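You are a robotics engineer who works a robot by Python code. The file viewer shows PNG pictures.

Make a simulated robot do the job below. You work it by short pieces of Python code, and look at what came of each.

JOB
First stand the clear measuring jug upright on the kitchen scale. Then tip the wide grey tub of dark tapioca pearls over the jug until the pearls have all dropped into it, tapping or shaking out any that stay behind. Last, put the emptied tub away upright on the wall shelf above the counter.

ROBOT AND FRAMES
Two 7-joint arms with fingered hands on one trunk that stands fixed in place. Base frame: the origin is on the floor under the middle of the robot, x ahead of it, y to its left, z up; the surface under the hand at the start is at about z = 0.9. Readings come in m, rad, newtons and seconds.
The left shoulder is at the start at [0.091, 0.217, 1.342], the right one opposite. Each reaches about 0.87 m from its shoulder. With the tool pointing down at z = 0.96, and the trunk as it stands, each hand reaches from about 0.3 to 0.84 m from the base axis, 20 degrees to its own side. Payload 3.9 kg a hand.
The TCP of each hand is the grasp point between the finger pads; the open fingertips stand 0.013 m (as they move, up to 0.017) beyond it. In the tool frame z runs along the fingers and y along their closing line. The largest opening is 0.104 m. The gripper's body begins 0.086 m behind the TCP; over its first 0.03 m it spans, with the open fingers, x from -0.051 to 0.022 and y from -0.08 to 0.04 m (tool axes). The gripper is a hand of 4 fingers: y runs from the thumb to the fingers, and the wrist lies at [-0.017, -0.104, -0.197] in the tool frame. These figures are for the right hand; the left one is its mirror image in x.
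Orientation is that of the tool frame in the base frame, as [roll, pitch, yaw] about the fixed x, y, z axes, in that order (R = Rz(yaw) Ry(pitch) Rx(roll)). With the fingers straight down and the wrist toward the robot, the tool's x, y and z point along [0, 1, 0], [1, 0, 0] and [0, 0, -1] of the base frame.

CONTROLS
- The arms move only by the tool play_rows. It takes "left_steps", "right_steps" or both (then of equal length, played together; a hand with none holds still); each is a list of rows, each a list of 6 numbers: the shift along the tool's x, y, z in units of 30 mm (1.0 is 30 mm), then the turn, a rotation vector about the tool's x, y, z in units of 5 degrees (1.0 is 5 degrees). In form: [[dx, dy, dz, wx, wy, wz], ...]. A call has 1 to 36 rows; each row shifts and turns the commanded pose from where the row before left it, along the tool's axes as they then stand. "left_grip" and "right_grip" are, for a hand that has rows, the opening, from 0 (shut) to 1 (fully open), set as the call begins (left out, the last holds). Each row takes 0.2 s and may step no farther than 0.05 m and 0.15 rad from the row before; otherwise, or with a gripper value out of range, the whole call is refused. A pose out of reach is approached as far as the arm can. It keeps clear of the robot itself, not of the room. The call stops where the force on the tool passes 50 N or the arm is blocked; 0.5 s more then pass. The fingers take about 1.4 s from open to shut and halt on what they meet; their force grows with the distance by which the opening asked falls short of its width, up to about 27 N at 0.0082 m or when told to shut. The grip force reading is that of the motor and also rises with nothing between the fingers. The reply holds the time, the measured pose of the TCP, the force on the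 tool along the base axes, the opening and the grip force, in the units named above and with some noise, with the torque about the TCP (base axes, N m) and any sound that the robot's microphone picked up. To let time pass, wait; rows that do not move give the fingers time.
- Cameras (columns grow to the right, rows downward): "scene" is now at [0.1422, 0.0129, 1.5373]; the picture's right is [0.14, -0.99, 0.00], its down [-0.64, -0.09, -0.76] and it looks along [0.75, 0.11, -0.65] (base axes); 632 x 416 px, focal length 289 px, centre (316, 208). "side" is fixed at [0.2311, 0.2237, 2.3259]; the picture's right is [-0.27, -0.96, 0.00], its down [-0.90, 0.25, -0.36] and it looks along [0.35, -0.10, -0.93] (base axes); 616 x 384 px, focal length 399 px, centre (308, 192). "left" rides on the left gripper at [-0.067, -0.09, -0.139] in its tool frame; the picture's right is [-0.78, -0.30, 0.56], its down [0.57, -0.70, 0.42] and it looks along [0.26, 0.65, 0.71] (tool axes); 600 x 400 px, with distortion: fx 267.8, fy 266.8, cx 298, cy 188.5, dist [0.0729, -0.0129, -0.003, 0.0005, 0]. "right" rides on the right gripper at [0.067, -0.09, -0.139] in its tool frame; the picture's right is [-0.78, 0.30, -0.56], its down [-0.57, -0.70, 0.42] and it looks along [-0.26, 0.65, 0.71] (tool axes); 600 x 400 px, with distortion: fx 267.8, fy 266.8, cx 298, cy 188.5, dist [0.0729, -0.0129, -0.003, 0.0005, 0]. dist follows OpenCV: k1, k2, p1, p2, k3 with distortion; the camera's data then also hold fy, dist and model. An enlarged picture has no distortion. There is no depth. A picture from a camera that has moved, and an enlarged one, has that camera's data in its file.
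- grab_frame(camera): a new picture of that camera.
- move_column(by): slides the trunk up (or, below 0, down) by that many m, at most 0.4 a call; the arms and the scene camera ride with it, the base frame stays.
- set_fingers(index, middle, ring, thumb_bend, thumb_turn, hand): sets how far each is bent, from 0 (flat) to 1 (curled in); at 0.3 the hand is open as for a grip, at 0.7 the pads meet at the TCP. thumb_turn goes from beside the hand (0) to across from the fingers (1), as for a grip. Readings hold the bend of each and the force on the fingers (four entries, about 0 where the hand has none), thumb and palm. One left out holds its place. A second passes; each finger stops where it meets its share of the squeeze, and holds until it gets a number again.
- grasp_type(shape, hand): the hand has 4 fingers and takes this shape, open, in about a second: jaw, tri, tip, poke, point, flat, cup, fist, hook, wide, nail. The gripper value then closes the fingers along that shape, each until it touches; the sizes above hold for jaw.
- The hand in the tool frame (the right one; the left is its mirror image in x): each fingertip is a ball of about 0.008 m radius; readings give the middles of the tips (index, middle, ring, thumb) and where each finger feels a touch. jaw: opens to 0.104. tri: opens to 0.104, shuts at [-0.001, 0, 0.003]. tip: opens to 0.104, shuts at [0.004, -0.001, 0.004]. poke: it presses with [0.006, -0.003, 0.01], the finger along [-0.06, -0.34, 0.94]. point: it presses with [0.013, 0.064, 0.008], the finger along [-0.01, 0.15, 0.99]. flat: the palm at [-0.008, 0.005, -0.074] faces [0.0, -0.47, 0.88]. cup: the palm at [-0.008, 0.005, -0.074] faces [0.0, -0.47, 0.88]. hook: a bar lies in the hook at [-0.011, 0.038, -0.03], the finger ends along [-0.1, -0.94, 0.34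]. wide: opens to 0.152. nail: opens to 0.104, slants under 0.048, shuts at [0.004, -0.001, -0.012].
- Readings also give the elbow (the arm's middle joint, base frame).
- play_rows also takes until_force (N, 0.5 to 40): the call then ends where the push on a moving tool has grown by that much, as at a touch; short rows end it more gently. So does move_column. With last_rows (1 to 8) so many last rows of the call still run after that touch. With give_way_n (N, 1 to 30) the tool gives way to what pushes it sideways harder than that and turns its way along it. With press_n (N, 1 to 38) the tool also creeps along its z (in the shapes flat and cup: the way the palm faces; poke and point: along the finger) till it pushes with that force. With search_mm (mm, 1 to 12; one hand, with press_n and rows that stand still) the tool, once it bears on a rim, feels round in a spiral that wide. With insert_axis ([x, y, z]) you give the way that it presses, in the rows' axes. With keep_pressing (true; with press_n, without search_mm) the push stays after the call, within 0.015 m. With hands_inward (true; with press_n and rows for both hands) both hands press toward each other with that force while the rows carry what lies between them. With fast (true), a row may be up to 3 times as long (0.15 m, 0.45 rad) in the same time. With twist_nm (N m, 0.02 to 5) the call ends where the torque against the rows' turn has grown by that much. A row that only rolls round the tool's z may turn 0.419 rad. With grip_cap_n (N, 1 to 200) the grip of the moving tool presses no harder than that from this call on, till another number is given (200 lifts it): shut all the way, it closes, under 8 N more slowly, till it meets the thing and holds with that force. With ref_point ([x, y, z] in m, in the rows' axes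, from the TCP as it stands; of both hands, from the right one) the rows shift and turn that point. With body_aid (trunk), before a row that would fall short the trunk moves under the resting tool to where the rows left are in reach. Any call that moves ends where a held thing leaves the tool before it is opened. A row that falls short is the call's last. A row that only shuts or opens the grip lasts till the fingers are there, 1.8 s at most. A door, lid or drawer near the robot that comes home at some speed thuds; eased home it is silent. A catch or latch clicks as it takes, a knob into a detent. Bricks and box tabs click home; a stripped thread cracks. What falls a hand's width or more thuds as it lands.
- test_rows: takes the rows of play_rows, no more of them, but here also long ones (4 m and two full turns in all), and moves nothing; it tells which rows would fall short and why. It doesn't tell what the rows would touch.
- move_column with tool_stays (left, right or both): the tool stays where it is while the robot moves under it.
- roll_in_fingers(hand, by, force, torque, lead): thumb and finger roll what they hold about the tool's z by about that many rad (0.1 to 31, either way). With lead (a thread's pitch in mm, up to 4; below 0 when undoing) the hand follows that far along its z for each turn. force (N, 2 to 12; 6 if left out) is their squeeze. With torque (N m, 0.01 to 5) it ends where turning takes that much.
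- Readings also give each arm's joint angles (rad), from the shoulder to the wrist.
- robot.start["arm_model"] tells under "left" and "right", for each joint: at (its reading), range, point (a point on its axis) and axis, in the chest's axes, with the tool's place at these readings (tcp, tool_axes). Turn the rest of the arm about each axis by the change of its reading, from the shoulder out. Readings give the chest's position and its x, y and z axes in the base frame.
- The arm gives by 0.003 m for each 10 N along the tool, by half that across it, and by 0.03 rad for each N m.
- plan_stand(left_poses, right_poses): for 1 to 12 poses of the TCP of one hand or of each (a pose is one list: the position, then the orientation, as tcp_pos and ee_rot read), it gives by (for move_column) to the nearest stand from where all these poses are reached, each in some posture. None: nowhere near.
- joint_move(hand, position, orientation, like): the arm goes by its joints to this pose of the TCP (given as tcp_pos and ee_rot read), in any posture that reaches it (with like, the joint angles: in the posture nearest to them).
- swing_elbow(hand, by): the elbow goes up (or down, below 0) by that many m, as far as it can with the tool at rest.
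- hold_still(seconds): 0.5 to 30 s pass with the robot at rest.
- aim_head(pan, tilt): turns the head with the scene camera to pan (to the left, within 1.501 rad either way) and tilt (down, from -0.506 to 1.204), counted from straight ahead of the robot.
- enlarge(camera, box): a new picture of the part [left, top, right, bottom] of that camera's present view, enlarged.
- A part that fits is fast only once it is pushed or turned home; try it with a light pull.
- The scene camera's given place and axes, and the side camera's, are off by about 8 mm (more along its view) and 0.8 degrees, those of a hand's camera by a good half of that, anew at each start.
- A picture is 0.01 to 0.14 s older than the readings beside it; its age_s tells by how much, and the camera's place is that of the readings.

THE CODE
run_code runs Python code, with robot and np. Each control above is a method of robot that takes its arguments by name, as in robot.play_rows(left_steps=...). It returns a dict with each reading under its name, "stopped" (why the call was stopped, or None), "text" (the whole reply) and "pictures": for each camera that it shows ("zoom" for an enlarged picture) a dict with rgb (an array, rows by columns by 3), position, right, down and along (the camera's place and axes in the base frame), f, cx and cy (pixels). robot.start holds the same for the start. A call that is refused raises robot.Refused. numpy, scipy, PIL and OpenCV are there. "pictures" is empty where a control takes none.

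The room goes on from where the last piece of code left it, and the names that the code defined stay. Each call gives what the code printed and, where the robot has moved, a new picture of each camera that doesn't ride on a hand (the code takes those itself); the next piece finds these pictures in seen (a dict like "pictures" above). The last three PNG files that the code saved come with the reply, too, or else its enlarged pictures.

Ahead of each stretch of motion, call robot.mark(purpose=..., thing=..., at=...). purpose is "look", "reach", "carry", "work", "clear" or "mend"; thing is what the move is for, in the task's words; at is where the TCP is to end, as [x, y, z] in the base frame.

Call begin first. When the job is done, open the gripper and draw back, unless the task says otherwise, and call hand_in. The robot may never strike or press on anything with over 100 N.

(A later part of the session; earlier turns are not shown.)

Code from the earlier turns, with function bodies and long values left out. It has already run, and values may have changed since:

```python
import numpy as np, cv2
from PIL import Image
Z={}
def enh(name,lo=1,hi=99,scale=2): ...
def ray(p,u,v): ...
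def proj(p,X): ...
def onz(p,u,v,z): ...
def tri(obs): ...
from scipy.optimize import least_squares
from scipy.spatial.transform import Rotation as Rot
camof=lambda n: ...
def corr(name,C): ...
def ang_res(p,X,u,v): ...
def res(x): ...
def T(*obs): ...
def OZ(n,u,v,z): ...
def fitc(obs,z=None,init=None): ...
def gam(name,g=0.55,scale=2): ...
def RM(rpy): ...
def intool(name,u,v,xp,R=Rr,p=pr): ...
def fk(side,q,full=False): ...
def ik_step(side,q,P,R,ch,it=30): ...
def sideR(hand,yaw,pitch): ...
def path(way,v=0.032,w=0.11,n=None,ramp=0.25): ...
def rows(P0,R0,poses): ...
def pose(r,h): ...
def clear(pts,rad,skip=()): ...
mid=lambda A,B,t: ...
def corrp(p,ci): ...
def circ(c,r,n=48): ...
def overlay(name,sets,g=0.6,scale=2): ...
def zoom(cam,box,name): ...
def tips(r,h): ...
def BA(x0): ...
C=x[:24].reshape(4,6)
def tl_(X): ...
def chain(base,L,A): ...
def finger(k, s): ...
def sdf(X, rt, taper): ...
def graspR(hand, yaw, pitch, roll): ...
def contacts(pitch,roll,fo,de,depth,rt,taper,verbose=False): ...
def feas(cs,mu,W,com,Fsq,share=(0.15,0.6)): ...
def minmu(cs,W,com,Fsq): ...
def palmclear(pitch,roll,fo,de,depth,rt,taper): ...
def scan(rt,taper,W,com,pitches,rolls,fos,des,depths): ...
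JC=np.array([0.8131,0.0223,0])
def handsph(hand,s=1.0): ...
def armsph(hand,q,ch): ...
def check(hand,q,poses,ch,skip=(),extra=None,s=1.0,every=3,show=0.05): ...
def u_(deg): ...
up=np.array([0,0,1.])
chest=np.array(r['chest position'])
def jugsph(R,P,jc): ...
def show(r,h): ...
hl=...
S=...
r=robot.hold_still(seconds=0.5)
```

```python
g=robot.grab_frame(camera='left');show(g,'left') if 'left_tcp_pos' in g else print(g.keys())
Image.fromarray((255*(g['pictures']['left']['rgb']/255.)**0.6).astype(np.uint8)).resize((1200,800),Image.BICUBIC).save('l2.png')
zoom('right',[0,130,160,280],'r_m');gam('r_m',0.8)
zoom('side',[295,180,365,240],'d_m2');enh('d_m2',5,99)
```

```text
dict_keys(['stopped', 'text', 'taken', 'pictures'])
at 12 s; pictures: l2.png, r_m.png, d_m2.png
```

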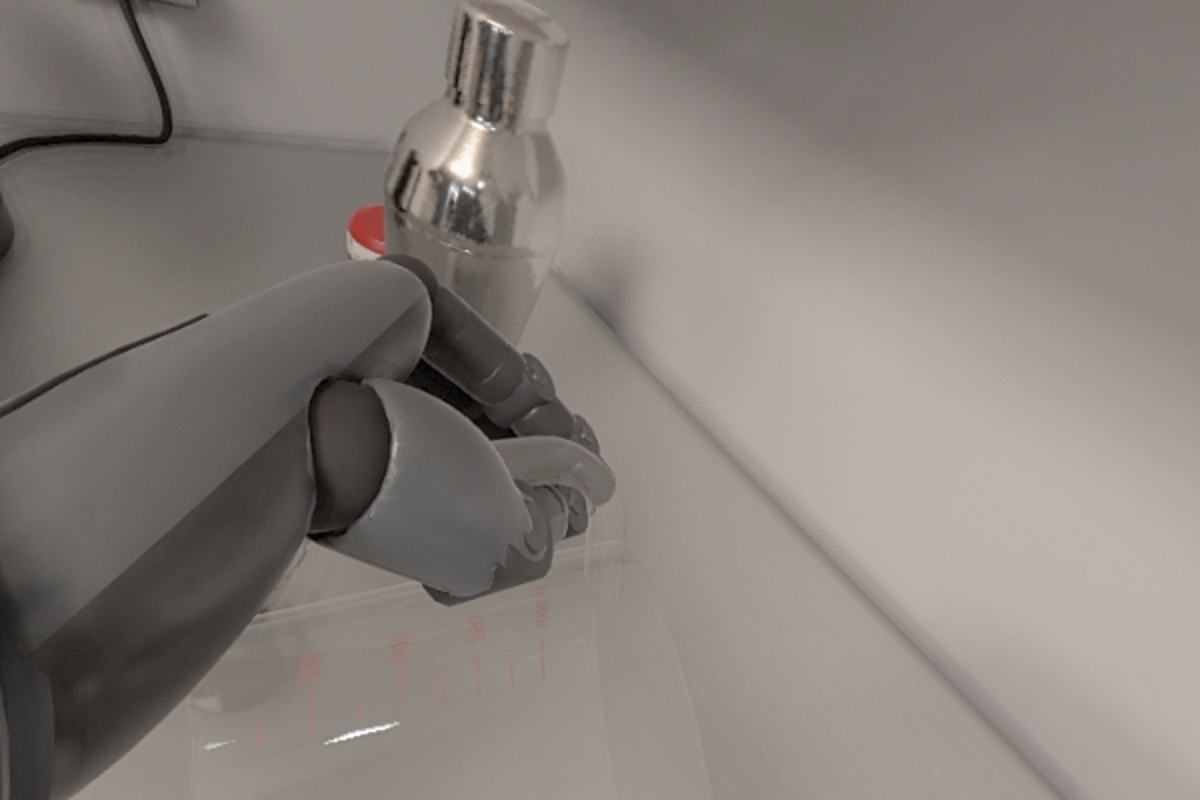

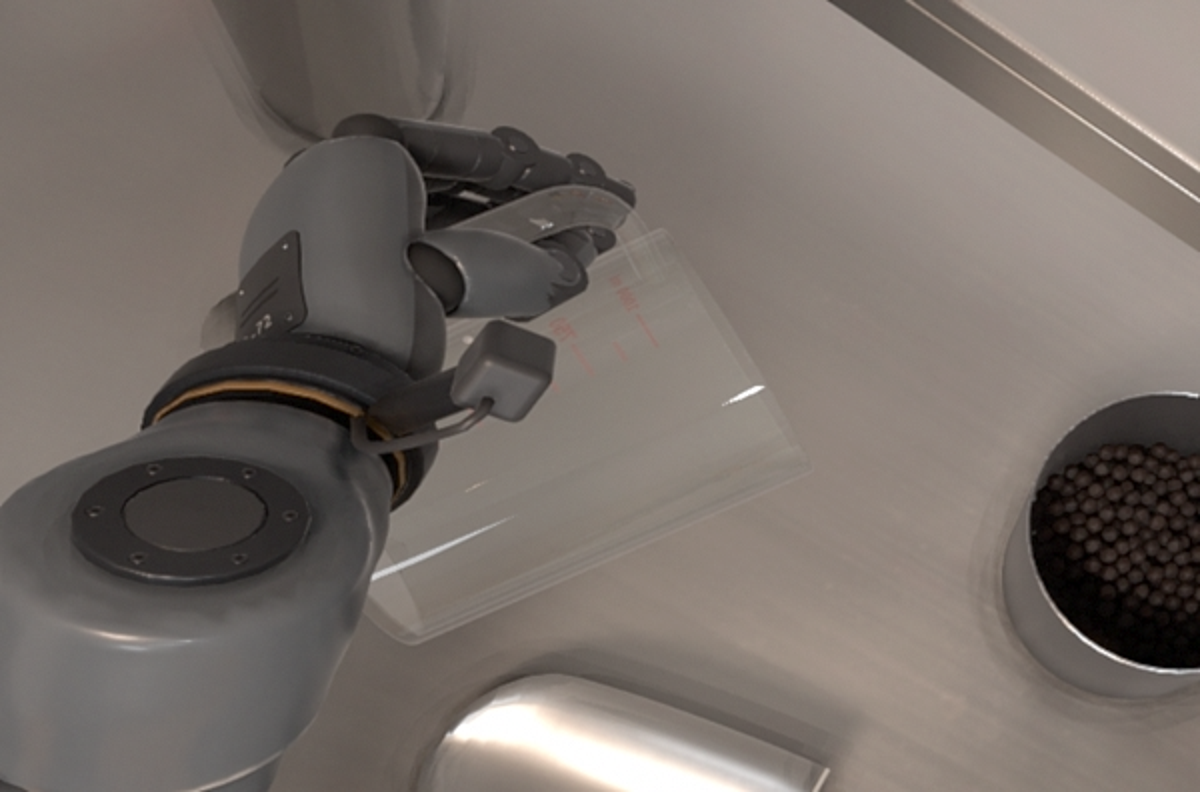

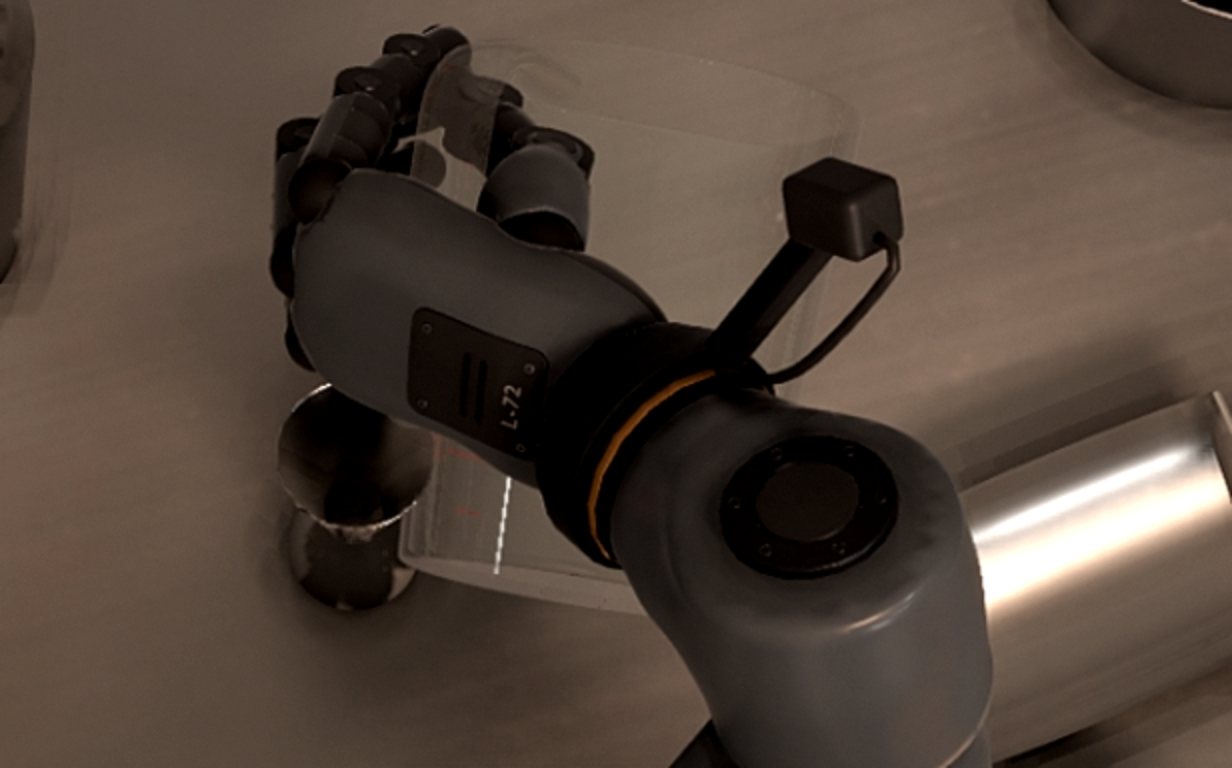

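```python
cams={n:corr(n,C) for n in Z}
# jug frame: X toward the handle, Z along the axis, origin at the foot's middle
RJ0=np.c_[u_(160),u_(250),up];OJ0=JC+0.900*up
MK={}
for k,obs in {'1000a':[('r_jug',533,189),('s_jug2',417,219),('l_g',762,259)],'1000b':[('r_jug',597,182),('s_jug2',456,192),('l_g',808,268)],
 '750a':[('r_jug',530,241),('s_jug2',420,292),('l_g',729,315)],'750b':[('r_jug',590,232),('s_jug2',456,266),('l_g',771,322)],
 '500a':[('r_jug',526,292),('s_jug2',422,370),('l_g',699,368)],'500b':[('r_jug',582,283),('s_jug2',457,343),('l_g',738,374)],
 '250a':[('r_jug',523,343),('s_jug2',425,447)],'250b':[('r_jug',575,334),('s_jug2',457,423)]}.items():
    X,e=T(*obs);MK[k]=RJ0.T@(X-OJ0);print(k,MK[k],np.hypot(*MK[k][:2]),e)
def jugpts():
    rim=circ((0,0,0.1443),0.0597,36);foot=circ((0,0,0.004),0.0505,36)
    h=np.array([[a,s_*0.0105,b-0.9] for s_ in(-1,1) for a,b in[(0.06,1.037),(0.07,1.037),(0.08,1.037),(0.0907,1.0317),(0.096,1.019),(0.096,1.0),(0.095,0.98),(0.0945,0.96),(0.094,0.945),(0.094,0.93)]])
    return rim,foot,h,np.array([[-0.0725,0,0.1443]])
OBS=[('l_m',469,607,'1000a'),('l_m',472,657,'1000b'),('l_m',394,623,'750a'),('l_m',395,674,'750b'),('l_m',305,641,'500a'),('l_m',307,692,'500b'),('l_m',207,660,'250a'),('l_m',208,711,'250b'),
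 ('r_m',638,310,'1000a'),('r_m',660,346,'1000b'),('r_m',575,340,'750a'),('r_m',593,373,'750b'),('r_m',811,469,'sp')]
MK['sp']=np.array([-0.0725,0,0.1443])
RIM=[('r_m',665,230),('r_m',720,310),('r_m',770,395),('d_m2',560,40),('d_m2',700,58),('d_m2',690,130),('d_m2',540,95),('s_m',870,410),('s_m',760,325)]
FOOT=[('d_m2',420,568),('d_m2',520,597),('d_m2',630,613),('r_m',412,643),('r_m',365,612),('s_m',441,610)]
def curve_res(n,u,v,X):
    p=proj(cams[n],X);d=p-np.array([u/2-.25,v/2-.25]);i=np.argmin((d**2).sum(1));t=p[(i+1)%len(p)]-p[i-1];t/=np.linalg.norm(t)
    return (d[i,0]*t[1]-d[i,1]*t[0])/cams[n]['f']*np.linalg.norm(X[i]-cams[n]['position'])/0.001
def rj(v):
    R=Rot.from_rotvec(v[3:]).as_matrix();o=v[:3];out=[]
    for n,u,w,k in OBS:
        X=R@MK[k]+o;out+=list(ang_res(cams[n],X,u,w)*np.linalg.norm(X-cams[n]['position'])/0.001)
    out+=[curve_res(n,u,w,circ((0,0,0.1443),0.0597,360)@R.T+o) for n,u,w in RIM]
    out+=[curve_res(n,u,w,circ((0,0,0.002),0.0495,360)@R.T+o) for n,u,w in FOOT]
    return out
az=u_(-25);ax=np.cos(.5)*up+np.sin(.5)*u_(65)
s_=least_squares(rj,np.r_[0.61,0.06,0.955,Rot.from_matrix(np.c_[ax,np.cross(az,ax),az]).as_rotvec()],loss='soft_l1')
OJ=s_.x[:3];RJ1=Rot.from_rotvec(s_.x[3:]).as_matrix();print(s_.fun.round(1));print(OJ,'\n',RJ1)
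rim,foot,h,spt=[a@RJ1.T+OJ for a in jugpts()]
print('lowest rim',rim[rim[:,2].argmin()],'foot',foot[foot[:,2].argmin()],'spout',spt);print('handle',h)
P_,R_=pose(r,'left');print('handle in tool',(h[:10]+h[10:])/2@R_-P_@R_)
print('jigger',fitc({'d_m':[(331,500),(385,552),(439,505),(360,455)],'s_m':[(371,503),(425,460),(486,502),(430,542)]},z=0.9885))
S=[(rim,(0,255,0)),(foot,(0,255,0)),(h,(0,255,255)),(spt,(255,0,255)),(tips(r,'left'),(255,0,0))]
overlay('r_m',S,0.8);overlay('d_m',S,0.8);overlay('l_m',S)
```

```text
1000a [-0.0034 -0.0583  0.1233] 0.05841199355949225 [0.0001, 0.0005, 0.0005]
1000b [-0.0205 -0.0541  0.1234] 0.05783569186344097 [0.0002, 0.0005, 0.0006]
750a [-0.0028 -0.0561  0.0976] 0.05614176483652794 [0.0002, 0.0003, 0.0004]
750b [-0.0199 -0.0527  0.097 ] 0.05634246784663788 [0.0004, 0.0004, 0.0006]
500a [-0.0028 -0.0544  0.0693] 0.05446687665769776 [0.0003, 0.0007, 0.001]
500b [-0.0188 -0.0506  0.0695] 0.05395524232246483 [0.0003, 0.0006, 0.0007]
250a [-0.0028 -0.0524  0.0387] 0.05247186877905732 [0.0, 0.0]
250b [-0.0187 -0.0492  0.0377] 0.05265142808674073 [0.0, 0.0]
[ 0.4  0.6  0.2  0.7  0.5  0.2  0.1  0.1  0.3  0.   0.5 -0.  -1.5  0.1 -2.   0.1  0.6  0.8 -0.1 -0.9  0.3  0.   0.4 -0.3 -4.9 -2.3 -0.9 -0.6 -0.
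 -0.3 -0.5  2.5  2.7 -0.7  4.7 -1.  -1.6 -0.4  0.3  0.6 -0.3]
[0.6011 0.0508 0.9519] 
 [[ 0.0846 -0.4735  0.8767]
 [ 0.538  -0.7189 -0.4402]
 [ 0.8387  0.5089  0.194 ]]
lowest rim [ 0.7374 -0.0191  0.9214] foot [0.6129 0.0436 0.9032] spout [[ 0.7215 -0.0518  0.9191]]
handle [[0.7313 0.0303 1.0235]
 [0.7321 0.0357 1.0319]
 [0.733  0.041  1.0402]
 [0.7292 0.0491 1.0482]
 [0.7186 0.0576 1.0502]
 [0.7019 0.0659 1.0465]
 [0.6843 0.0742 1.0418]
 [0.6667 0.0827 1.0375]
 [0.6535 0.0891 1.0341]
 [0.6404 0.0957 1.0312]
 [0.7214 0.0152 1.0342]
 [0.7222 0.0206 1.0425]
 [0.723  0.0259 1.0509]
 [0.7193 0.034  1.0589]
 [0.7086 0.0425 1.0609]
 [0.692  0.0508 1.0572]
 [0.6743 0.0591 1.0525]
 [0.6568 0.0676 1.0482]
 [0.6436 0.074  1.0448]
 [0.6304 0.0806 1.0419]]
handle in tool [[-0.0066 -0.028   0.0017]
 [-0.0129 -0.0226 -0.0039]
 [-0.0192 -0.0173 -0.0096]
 [-0.0221 -0.0109 -0.0193]
 [-0.0163 -0.0066 -0.031 ]
 [-0.0027 -0.0044 -0.0441]
 [ 0.0122 -0.0027 -0.0573]
 [ 0.0269 -0.0006 -0.0708]
 [ 0.0379  0.0008 -0.0808]
 [ 0.0487  0.0026 -0.0911]]
jigger (array([0.6466, 0.1025, 0.0211]), np.float64(0.0006209783500932056))
at 12 s; pictures: r_m.png, d_m.png, l_m.png
```

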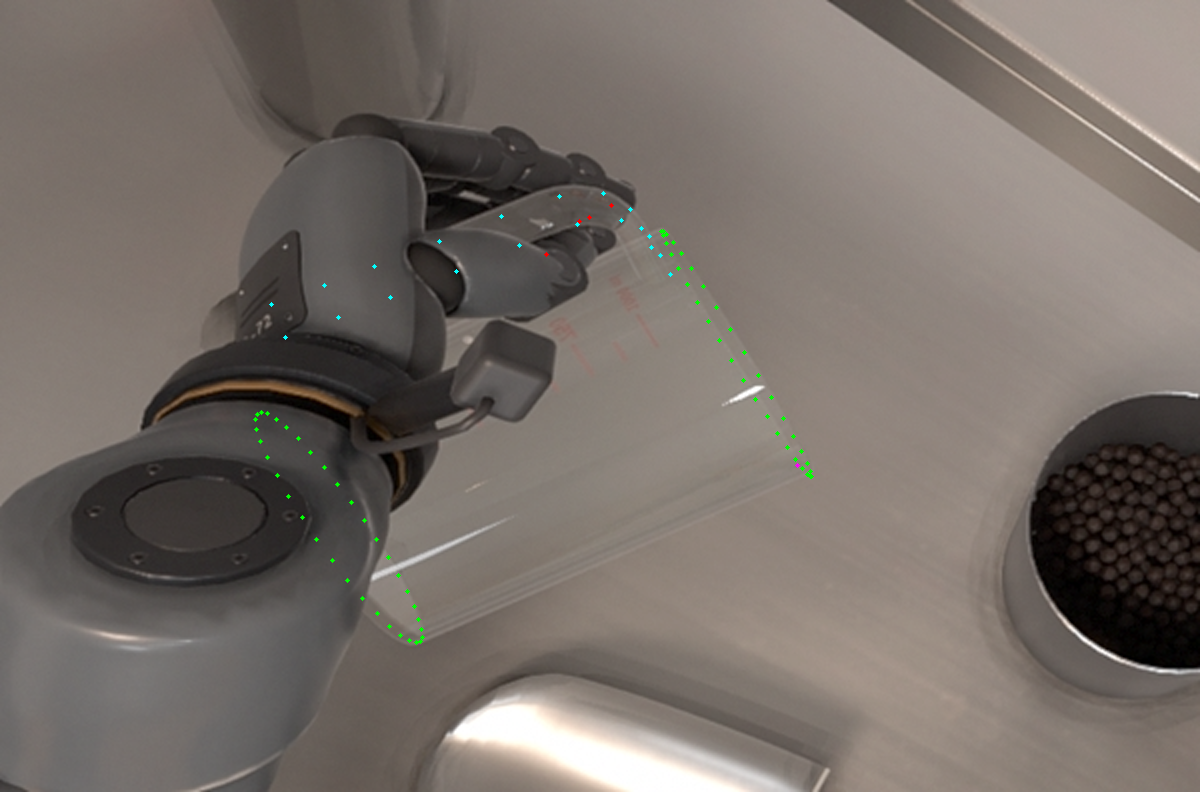

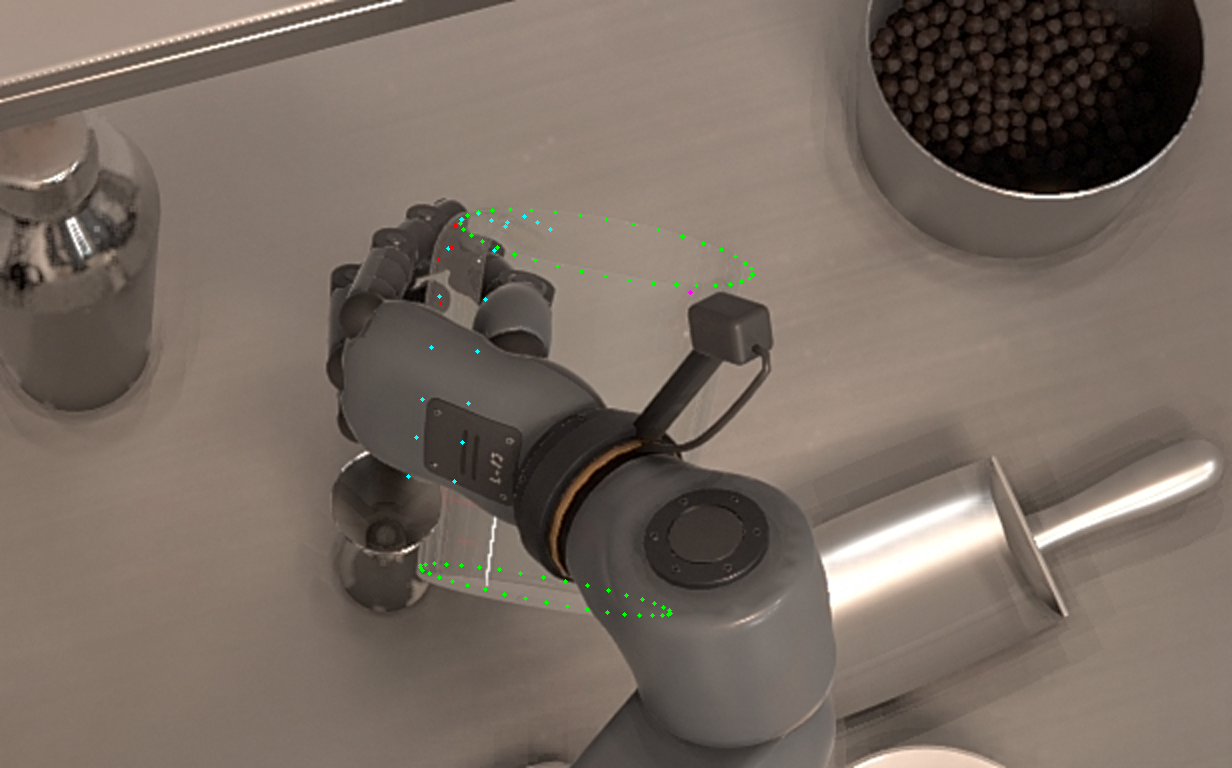

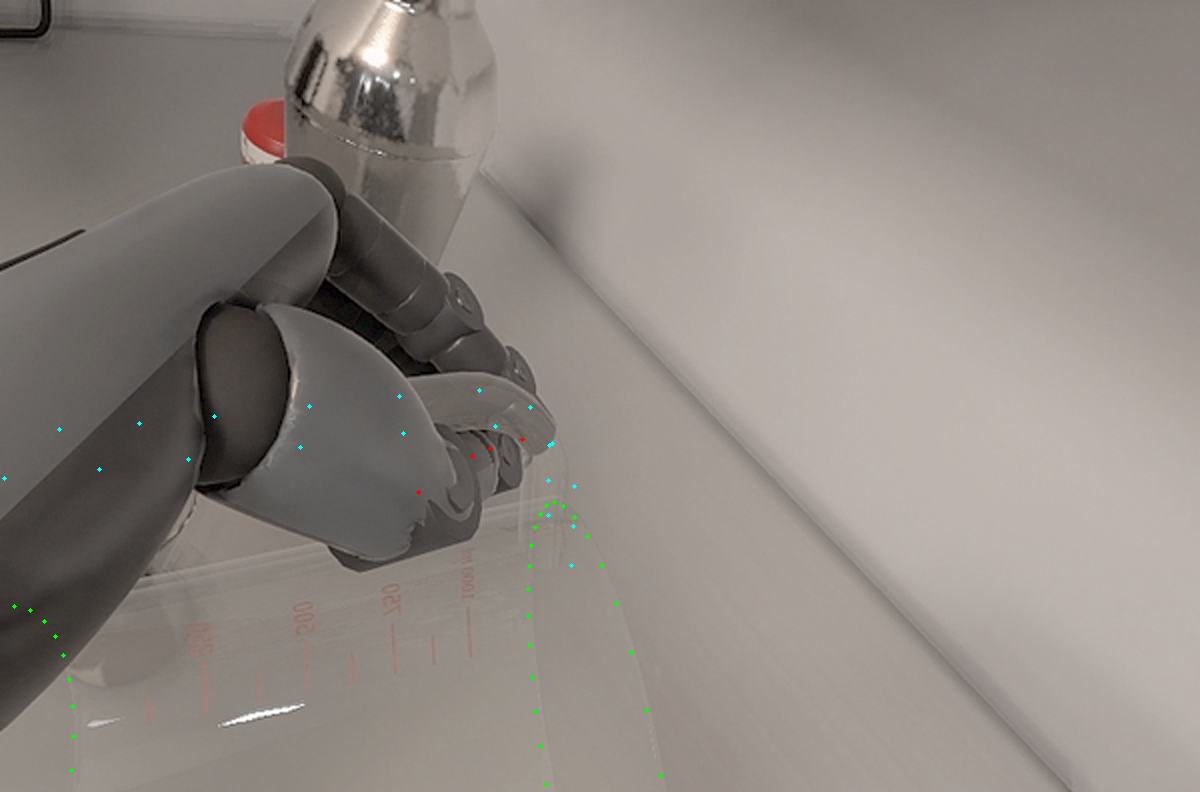

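```python
r=robot.hold_still(seconds=1.0)
show(r,'left');print(r['left_mean force'])
cams={n:corr(n,C) for n in Z}
zoom('left',[200,140,380,300],'l_m2');overlay('l_m2',[(h,(0,255,255)),(rim,(0,255,0)),(tips(r,'left'),(255,0,0))])
zoom('right',[50,140,120,200],'r_m2');overlay('r_m2',[(h,(0,255,255)),(rim,(0,255,0)),(tips(r,'left'),(255,0,0))])
```

```text
t 13.1 stopped None
  tcp_pos [0.7312, 0.0513, 1.0243]
  ee_rot [-3.139, 0.962, 2.798]
  ft_force [0.5, 0.5, 0.0]
  torque [0.03, -0.03, 0.01]
  width 0.0002
  gripper_force 12.4
  bend [0.72, 0.71, 0.71, 0.72, 1.0]
  finger forces [0.5, 0.0, 0.0, 0.0, 1.0, 0.0]
  fingertips [[-0.0076, 0.0, 0.003], [0.0112, 0.0034, 0.0037], [0.0301, 0.0039, -0.0014], [0.0013, -0.001, -0.0007]]
  joint angles [0.826, 0.377, -1.122, 1.29, -0.202, -1.332, 2.827]
  elbow [0.3085, 0.2708, 1.148]
  left_touch [[-0.0086, 0.0055, -0.0246], None, None, [-0.004, -0.0132, -0.0373]]
  chest [0.0009, 0.0002, 1.3219]
[0.19, -0.11, -0.34]
at 13 s; pictures: scene, side, l_m2.png, r_m2.png
```

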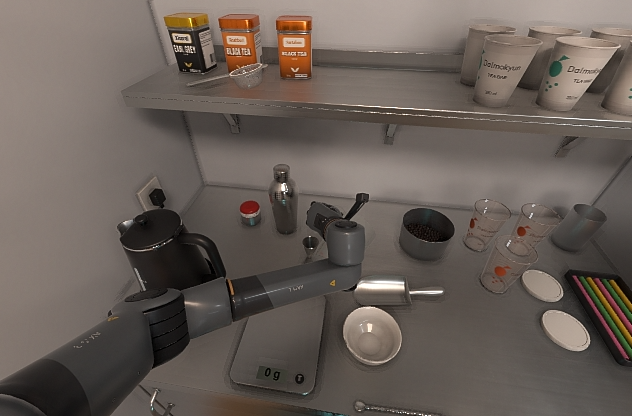

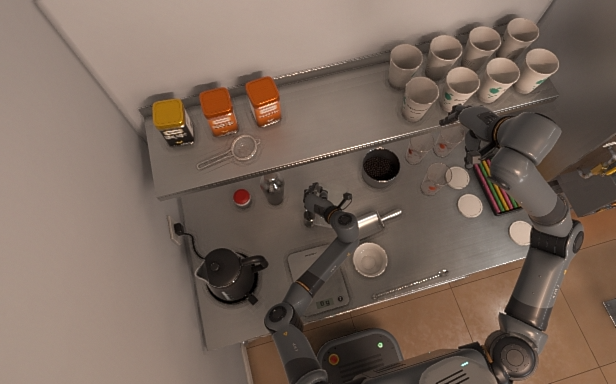

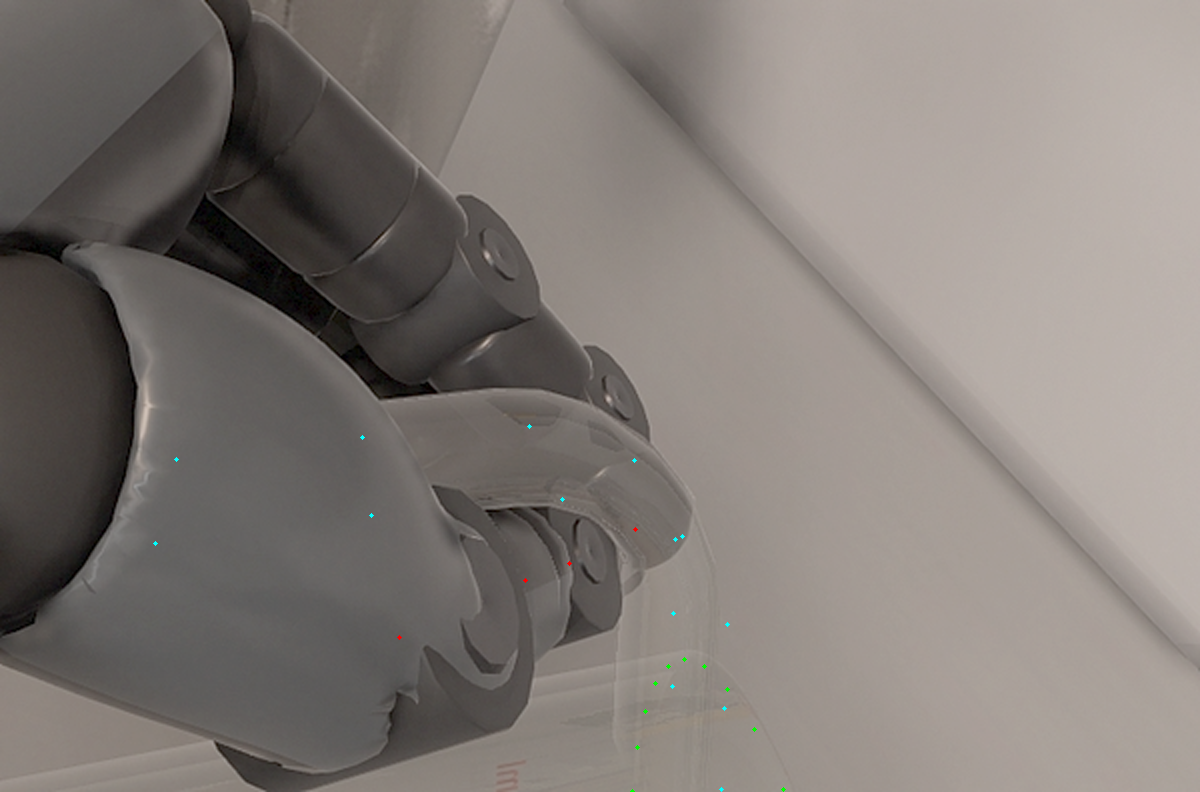

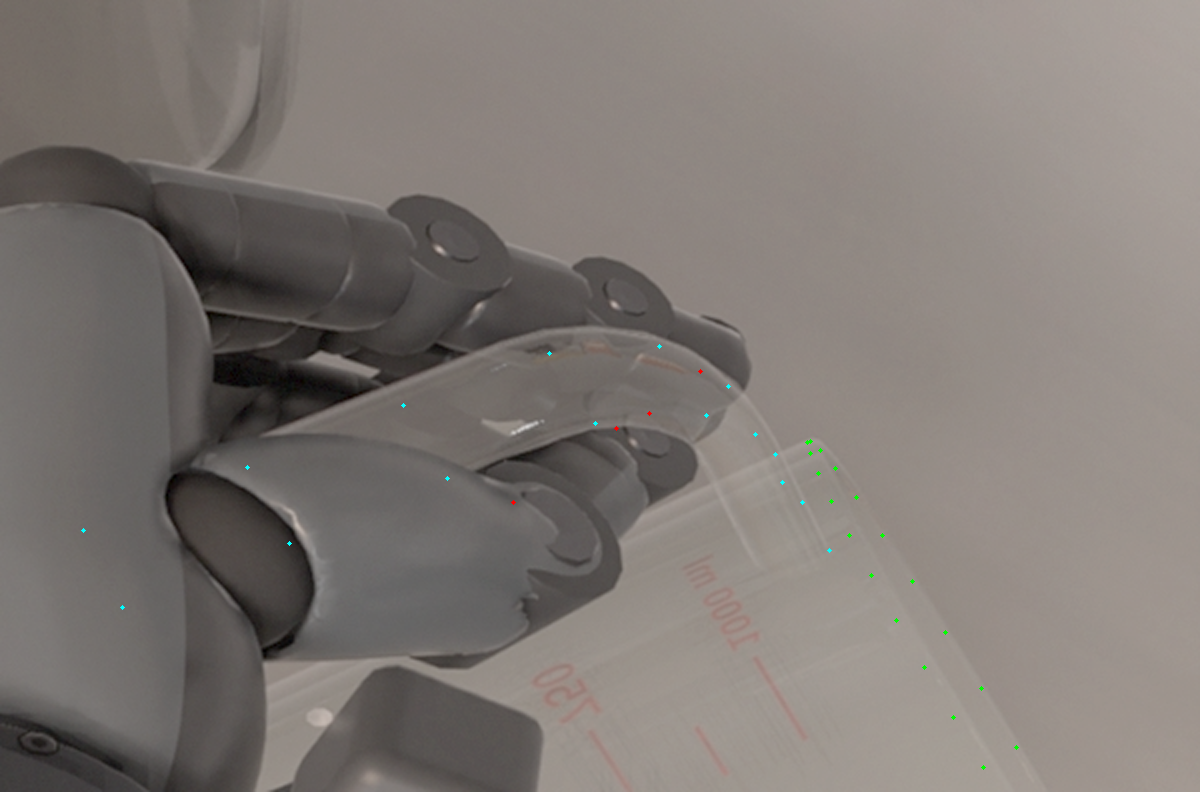

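```python
PL,RL=pose(r,'left')
tgt=PL+np.array([-0.002,-0.052,0.004])
robot.mark(purpose='mend',thing='clear measuring jug',at=[float(a) for a in tgt])
pM=path([(PL,RL),(tgt,RL)],v=0.007)
check('left',r['left_joint angles'],pM,chest,skip=('jug','handle'),s=2,every=20)
r=robot.play_rows(left_steps=rows(PL,RL,pM))
show(r,'left')
zoom('left',[100,60,560,400],'l_n');gam('l_n',0.6)
zoom('side',[290,165,400,250],'d_n');gam('d_n',0.8)
zoom('right',[0,130,200,300],'r_n');gam('r_n',0.8)
```

```text
0 [0.731 0.05  1.024] q [ 0.81  0.36 -1.11  1.28 -0.22 -1.33  2.82] elb [0.31 0.27 1.14] wr [0.53 0.01 1.12] err 0.0000
9 [ 0.729 -0.001  1.028] q [ 0.8   0.16 -1.    1.14 -0.35 -1.34  2.75] elb [0.3  0.21 1.13] wr [ 0.53 -0.04  1.13] err 0.0000
{'jigger': (0.029, 0)}
t 15.4 stopped None
  tcp_pos [0.7287, 0.0, 1.0283]
  ee_rot [3.14, 0.963, 2.793]
  ft_force [0.5, 0.5, -0.7]
  torque [0.11, -0.05, -0.04]
  width 0.0002
  gripper_force 26.7
  bend [0.72, 0.71, 0.73, 0.73, 1.0]
  finger forces [3.1, 0.0, 0.5, 0.1, 5.3, 1.1]
  fingertips [[-0.0065, -0.0031, 0.0012], [0.0108, 0.0034, 0.0048], [0.0293, -0.0012, -0.002], [0.0011, 0.0007, 0.0007]]
  joint angles [0.846, 0.213, -1.086, 1.164, -0.265, -1.356, 2.803]
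  elbow [0.3082, 0.2259, 1.1396]
  left_touch [[-0.0093, 0.0034, -0.0278], None, [0.0317, -0.0072, -0.0012], [-0.0041, -0.0143, -0.0375]]
  chest [0.0003, -0.0001, 1.3219]
at 15 s; pictures: scene, side, l_n.png, d_n.png, r_n.png
```

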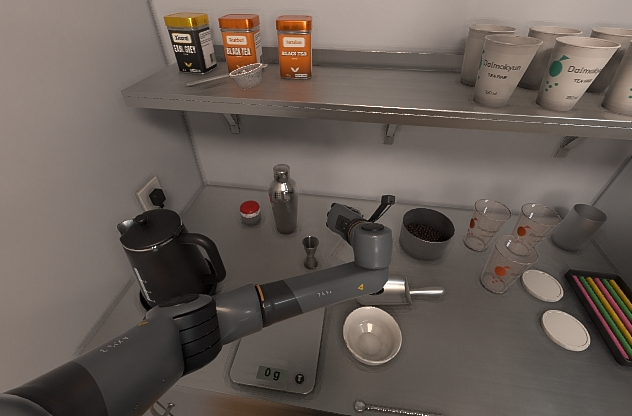

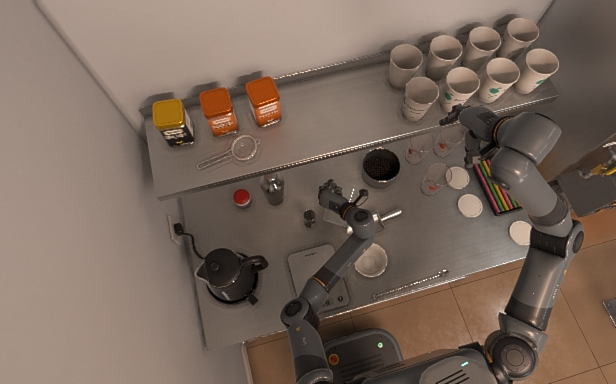

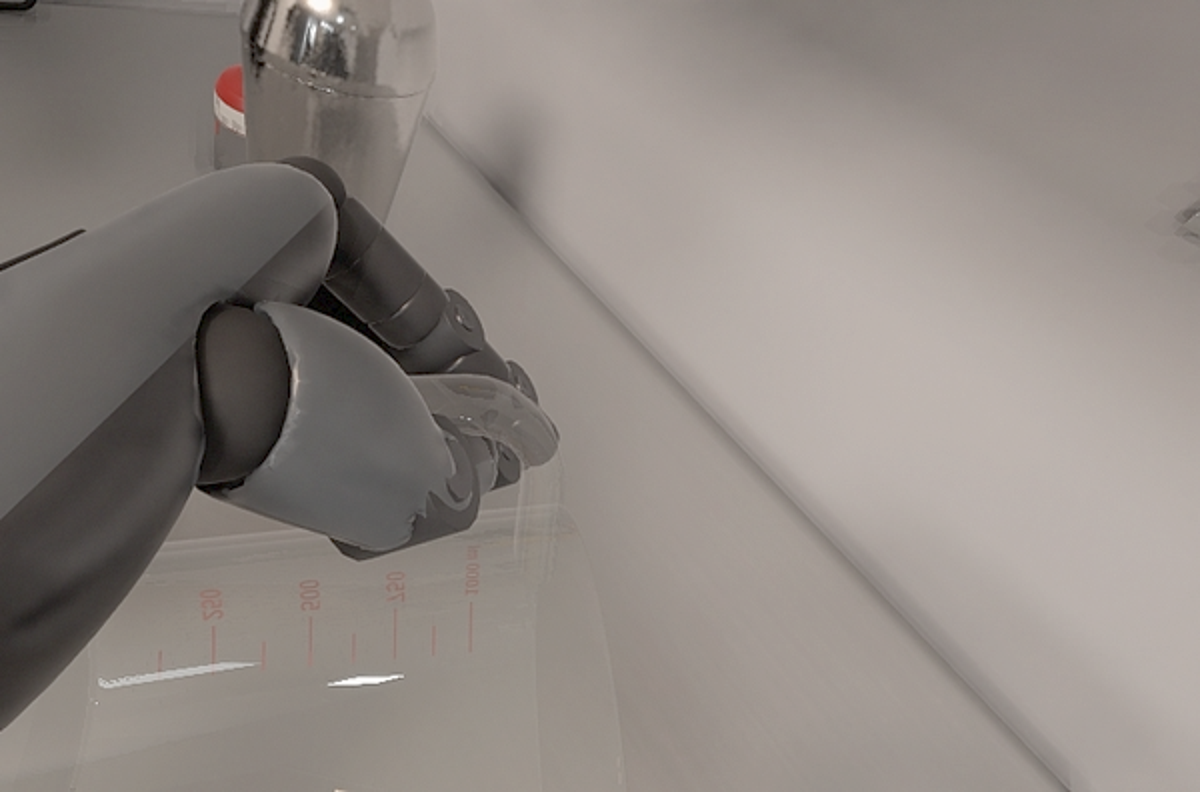

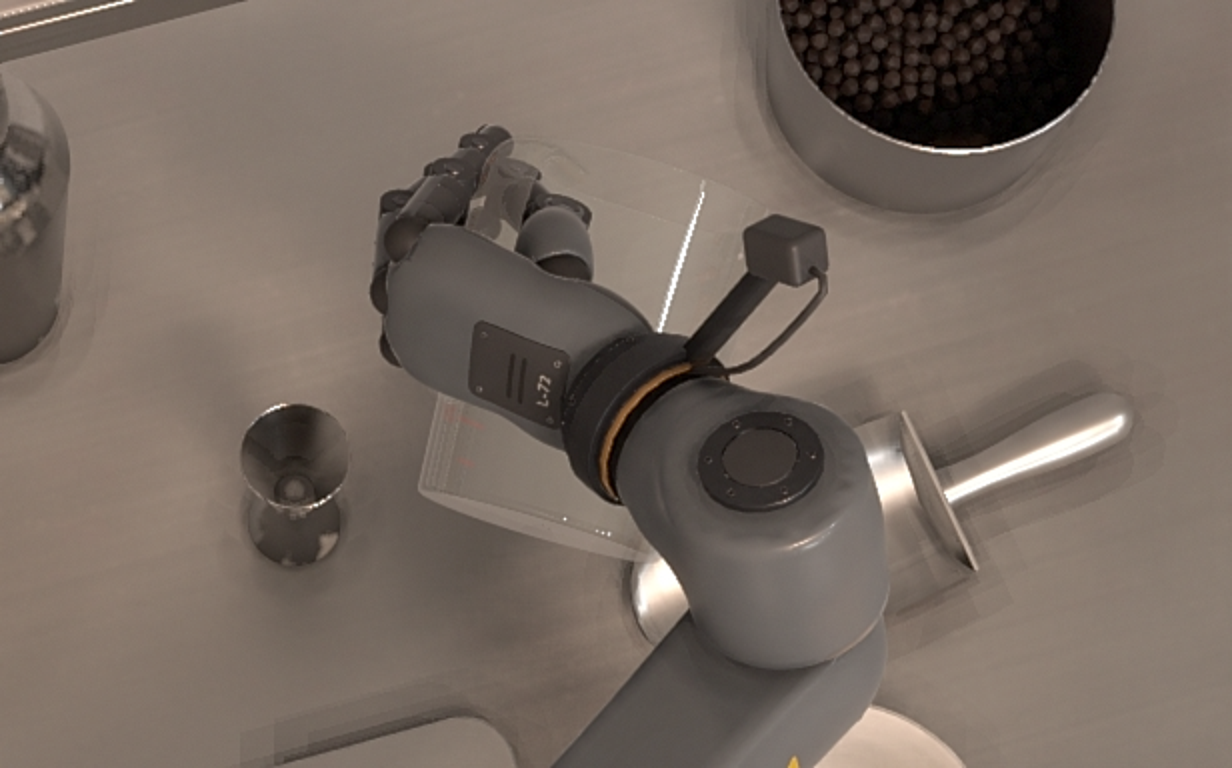

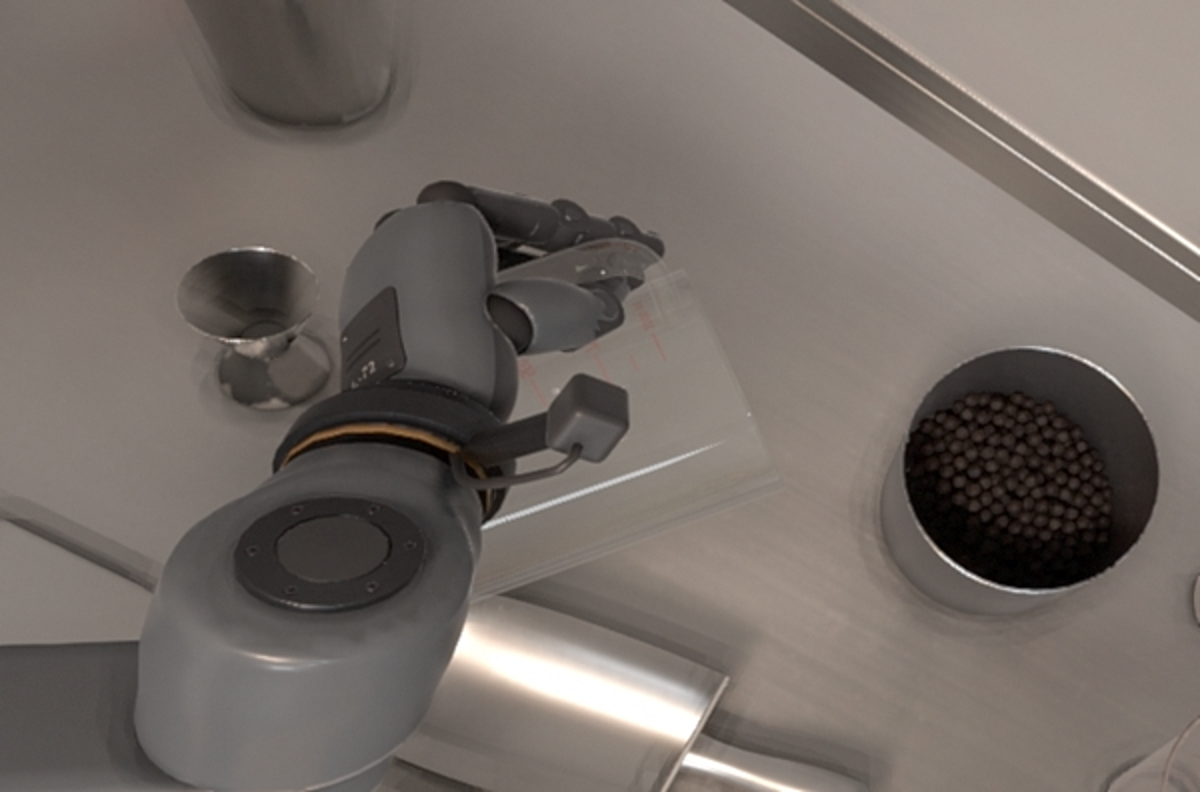

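```python
PL,RL=pose(r,'left')
robot.mark(purpose='mend',thing='clear measuring jug',at=[float(a) for a in PL+0.11*up])
r=robot.move_column(by=0.11)
show(r,'left')
zoom('left',[100,60,600,400],'l_o');gam('l_o',0.6)
zoom('side',[290,155,400,240],'d_o');gam('d_o',0.8)
zoom('right',[0,130,200,300],'r_o');gam('r_o',0.8)
```

```text
t 17.3 stopped None
  tcp_pos [0.7284, -0.001, 1.1379]
  ee_rot [3.14, 0.963, 2.793]
  ft_force [1.0, -0.7, -1.6]
  torque [0.05, -0.1, 0.01]
  width 0.0002
  gripper_force 26.7
  bend [0.72, 0.71, 0.73, 0.73, 1.0]
  finger forces [2.8, 0.0, 0.6, 0.0, 3.9, 0.0]
  fingertips [[-0.0065, -0.0031, 0.0012], [0.0108, 0.0034, 0.0048], [0.0293, -0.0012, -0.002], [0.0015, -0.0003, -0.0011]]
  joint angles [0.848, 0.211, -1.091, 1.161, -0.262, -1.356, 2.808]
  elbow [0.3095, 0.2272, 1.2537]
  left_touch [[-0.0091, 0.0036, -0.0298], None, [0.0326, -0.0066, -0.0007], [-0.0047, -0.0145, -0.0391]]
  chest [0.0008, -0.0012, 1.4324]
at 17 s; pictures: scene, side, l_o.png, d_o.png, r_o.png
```

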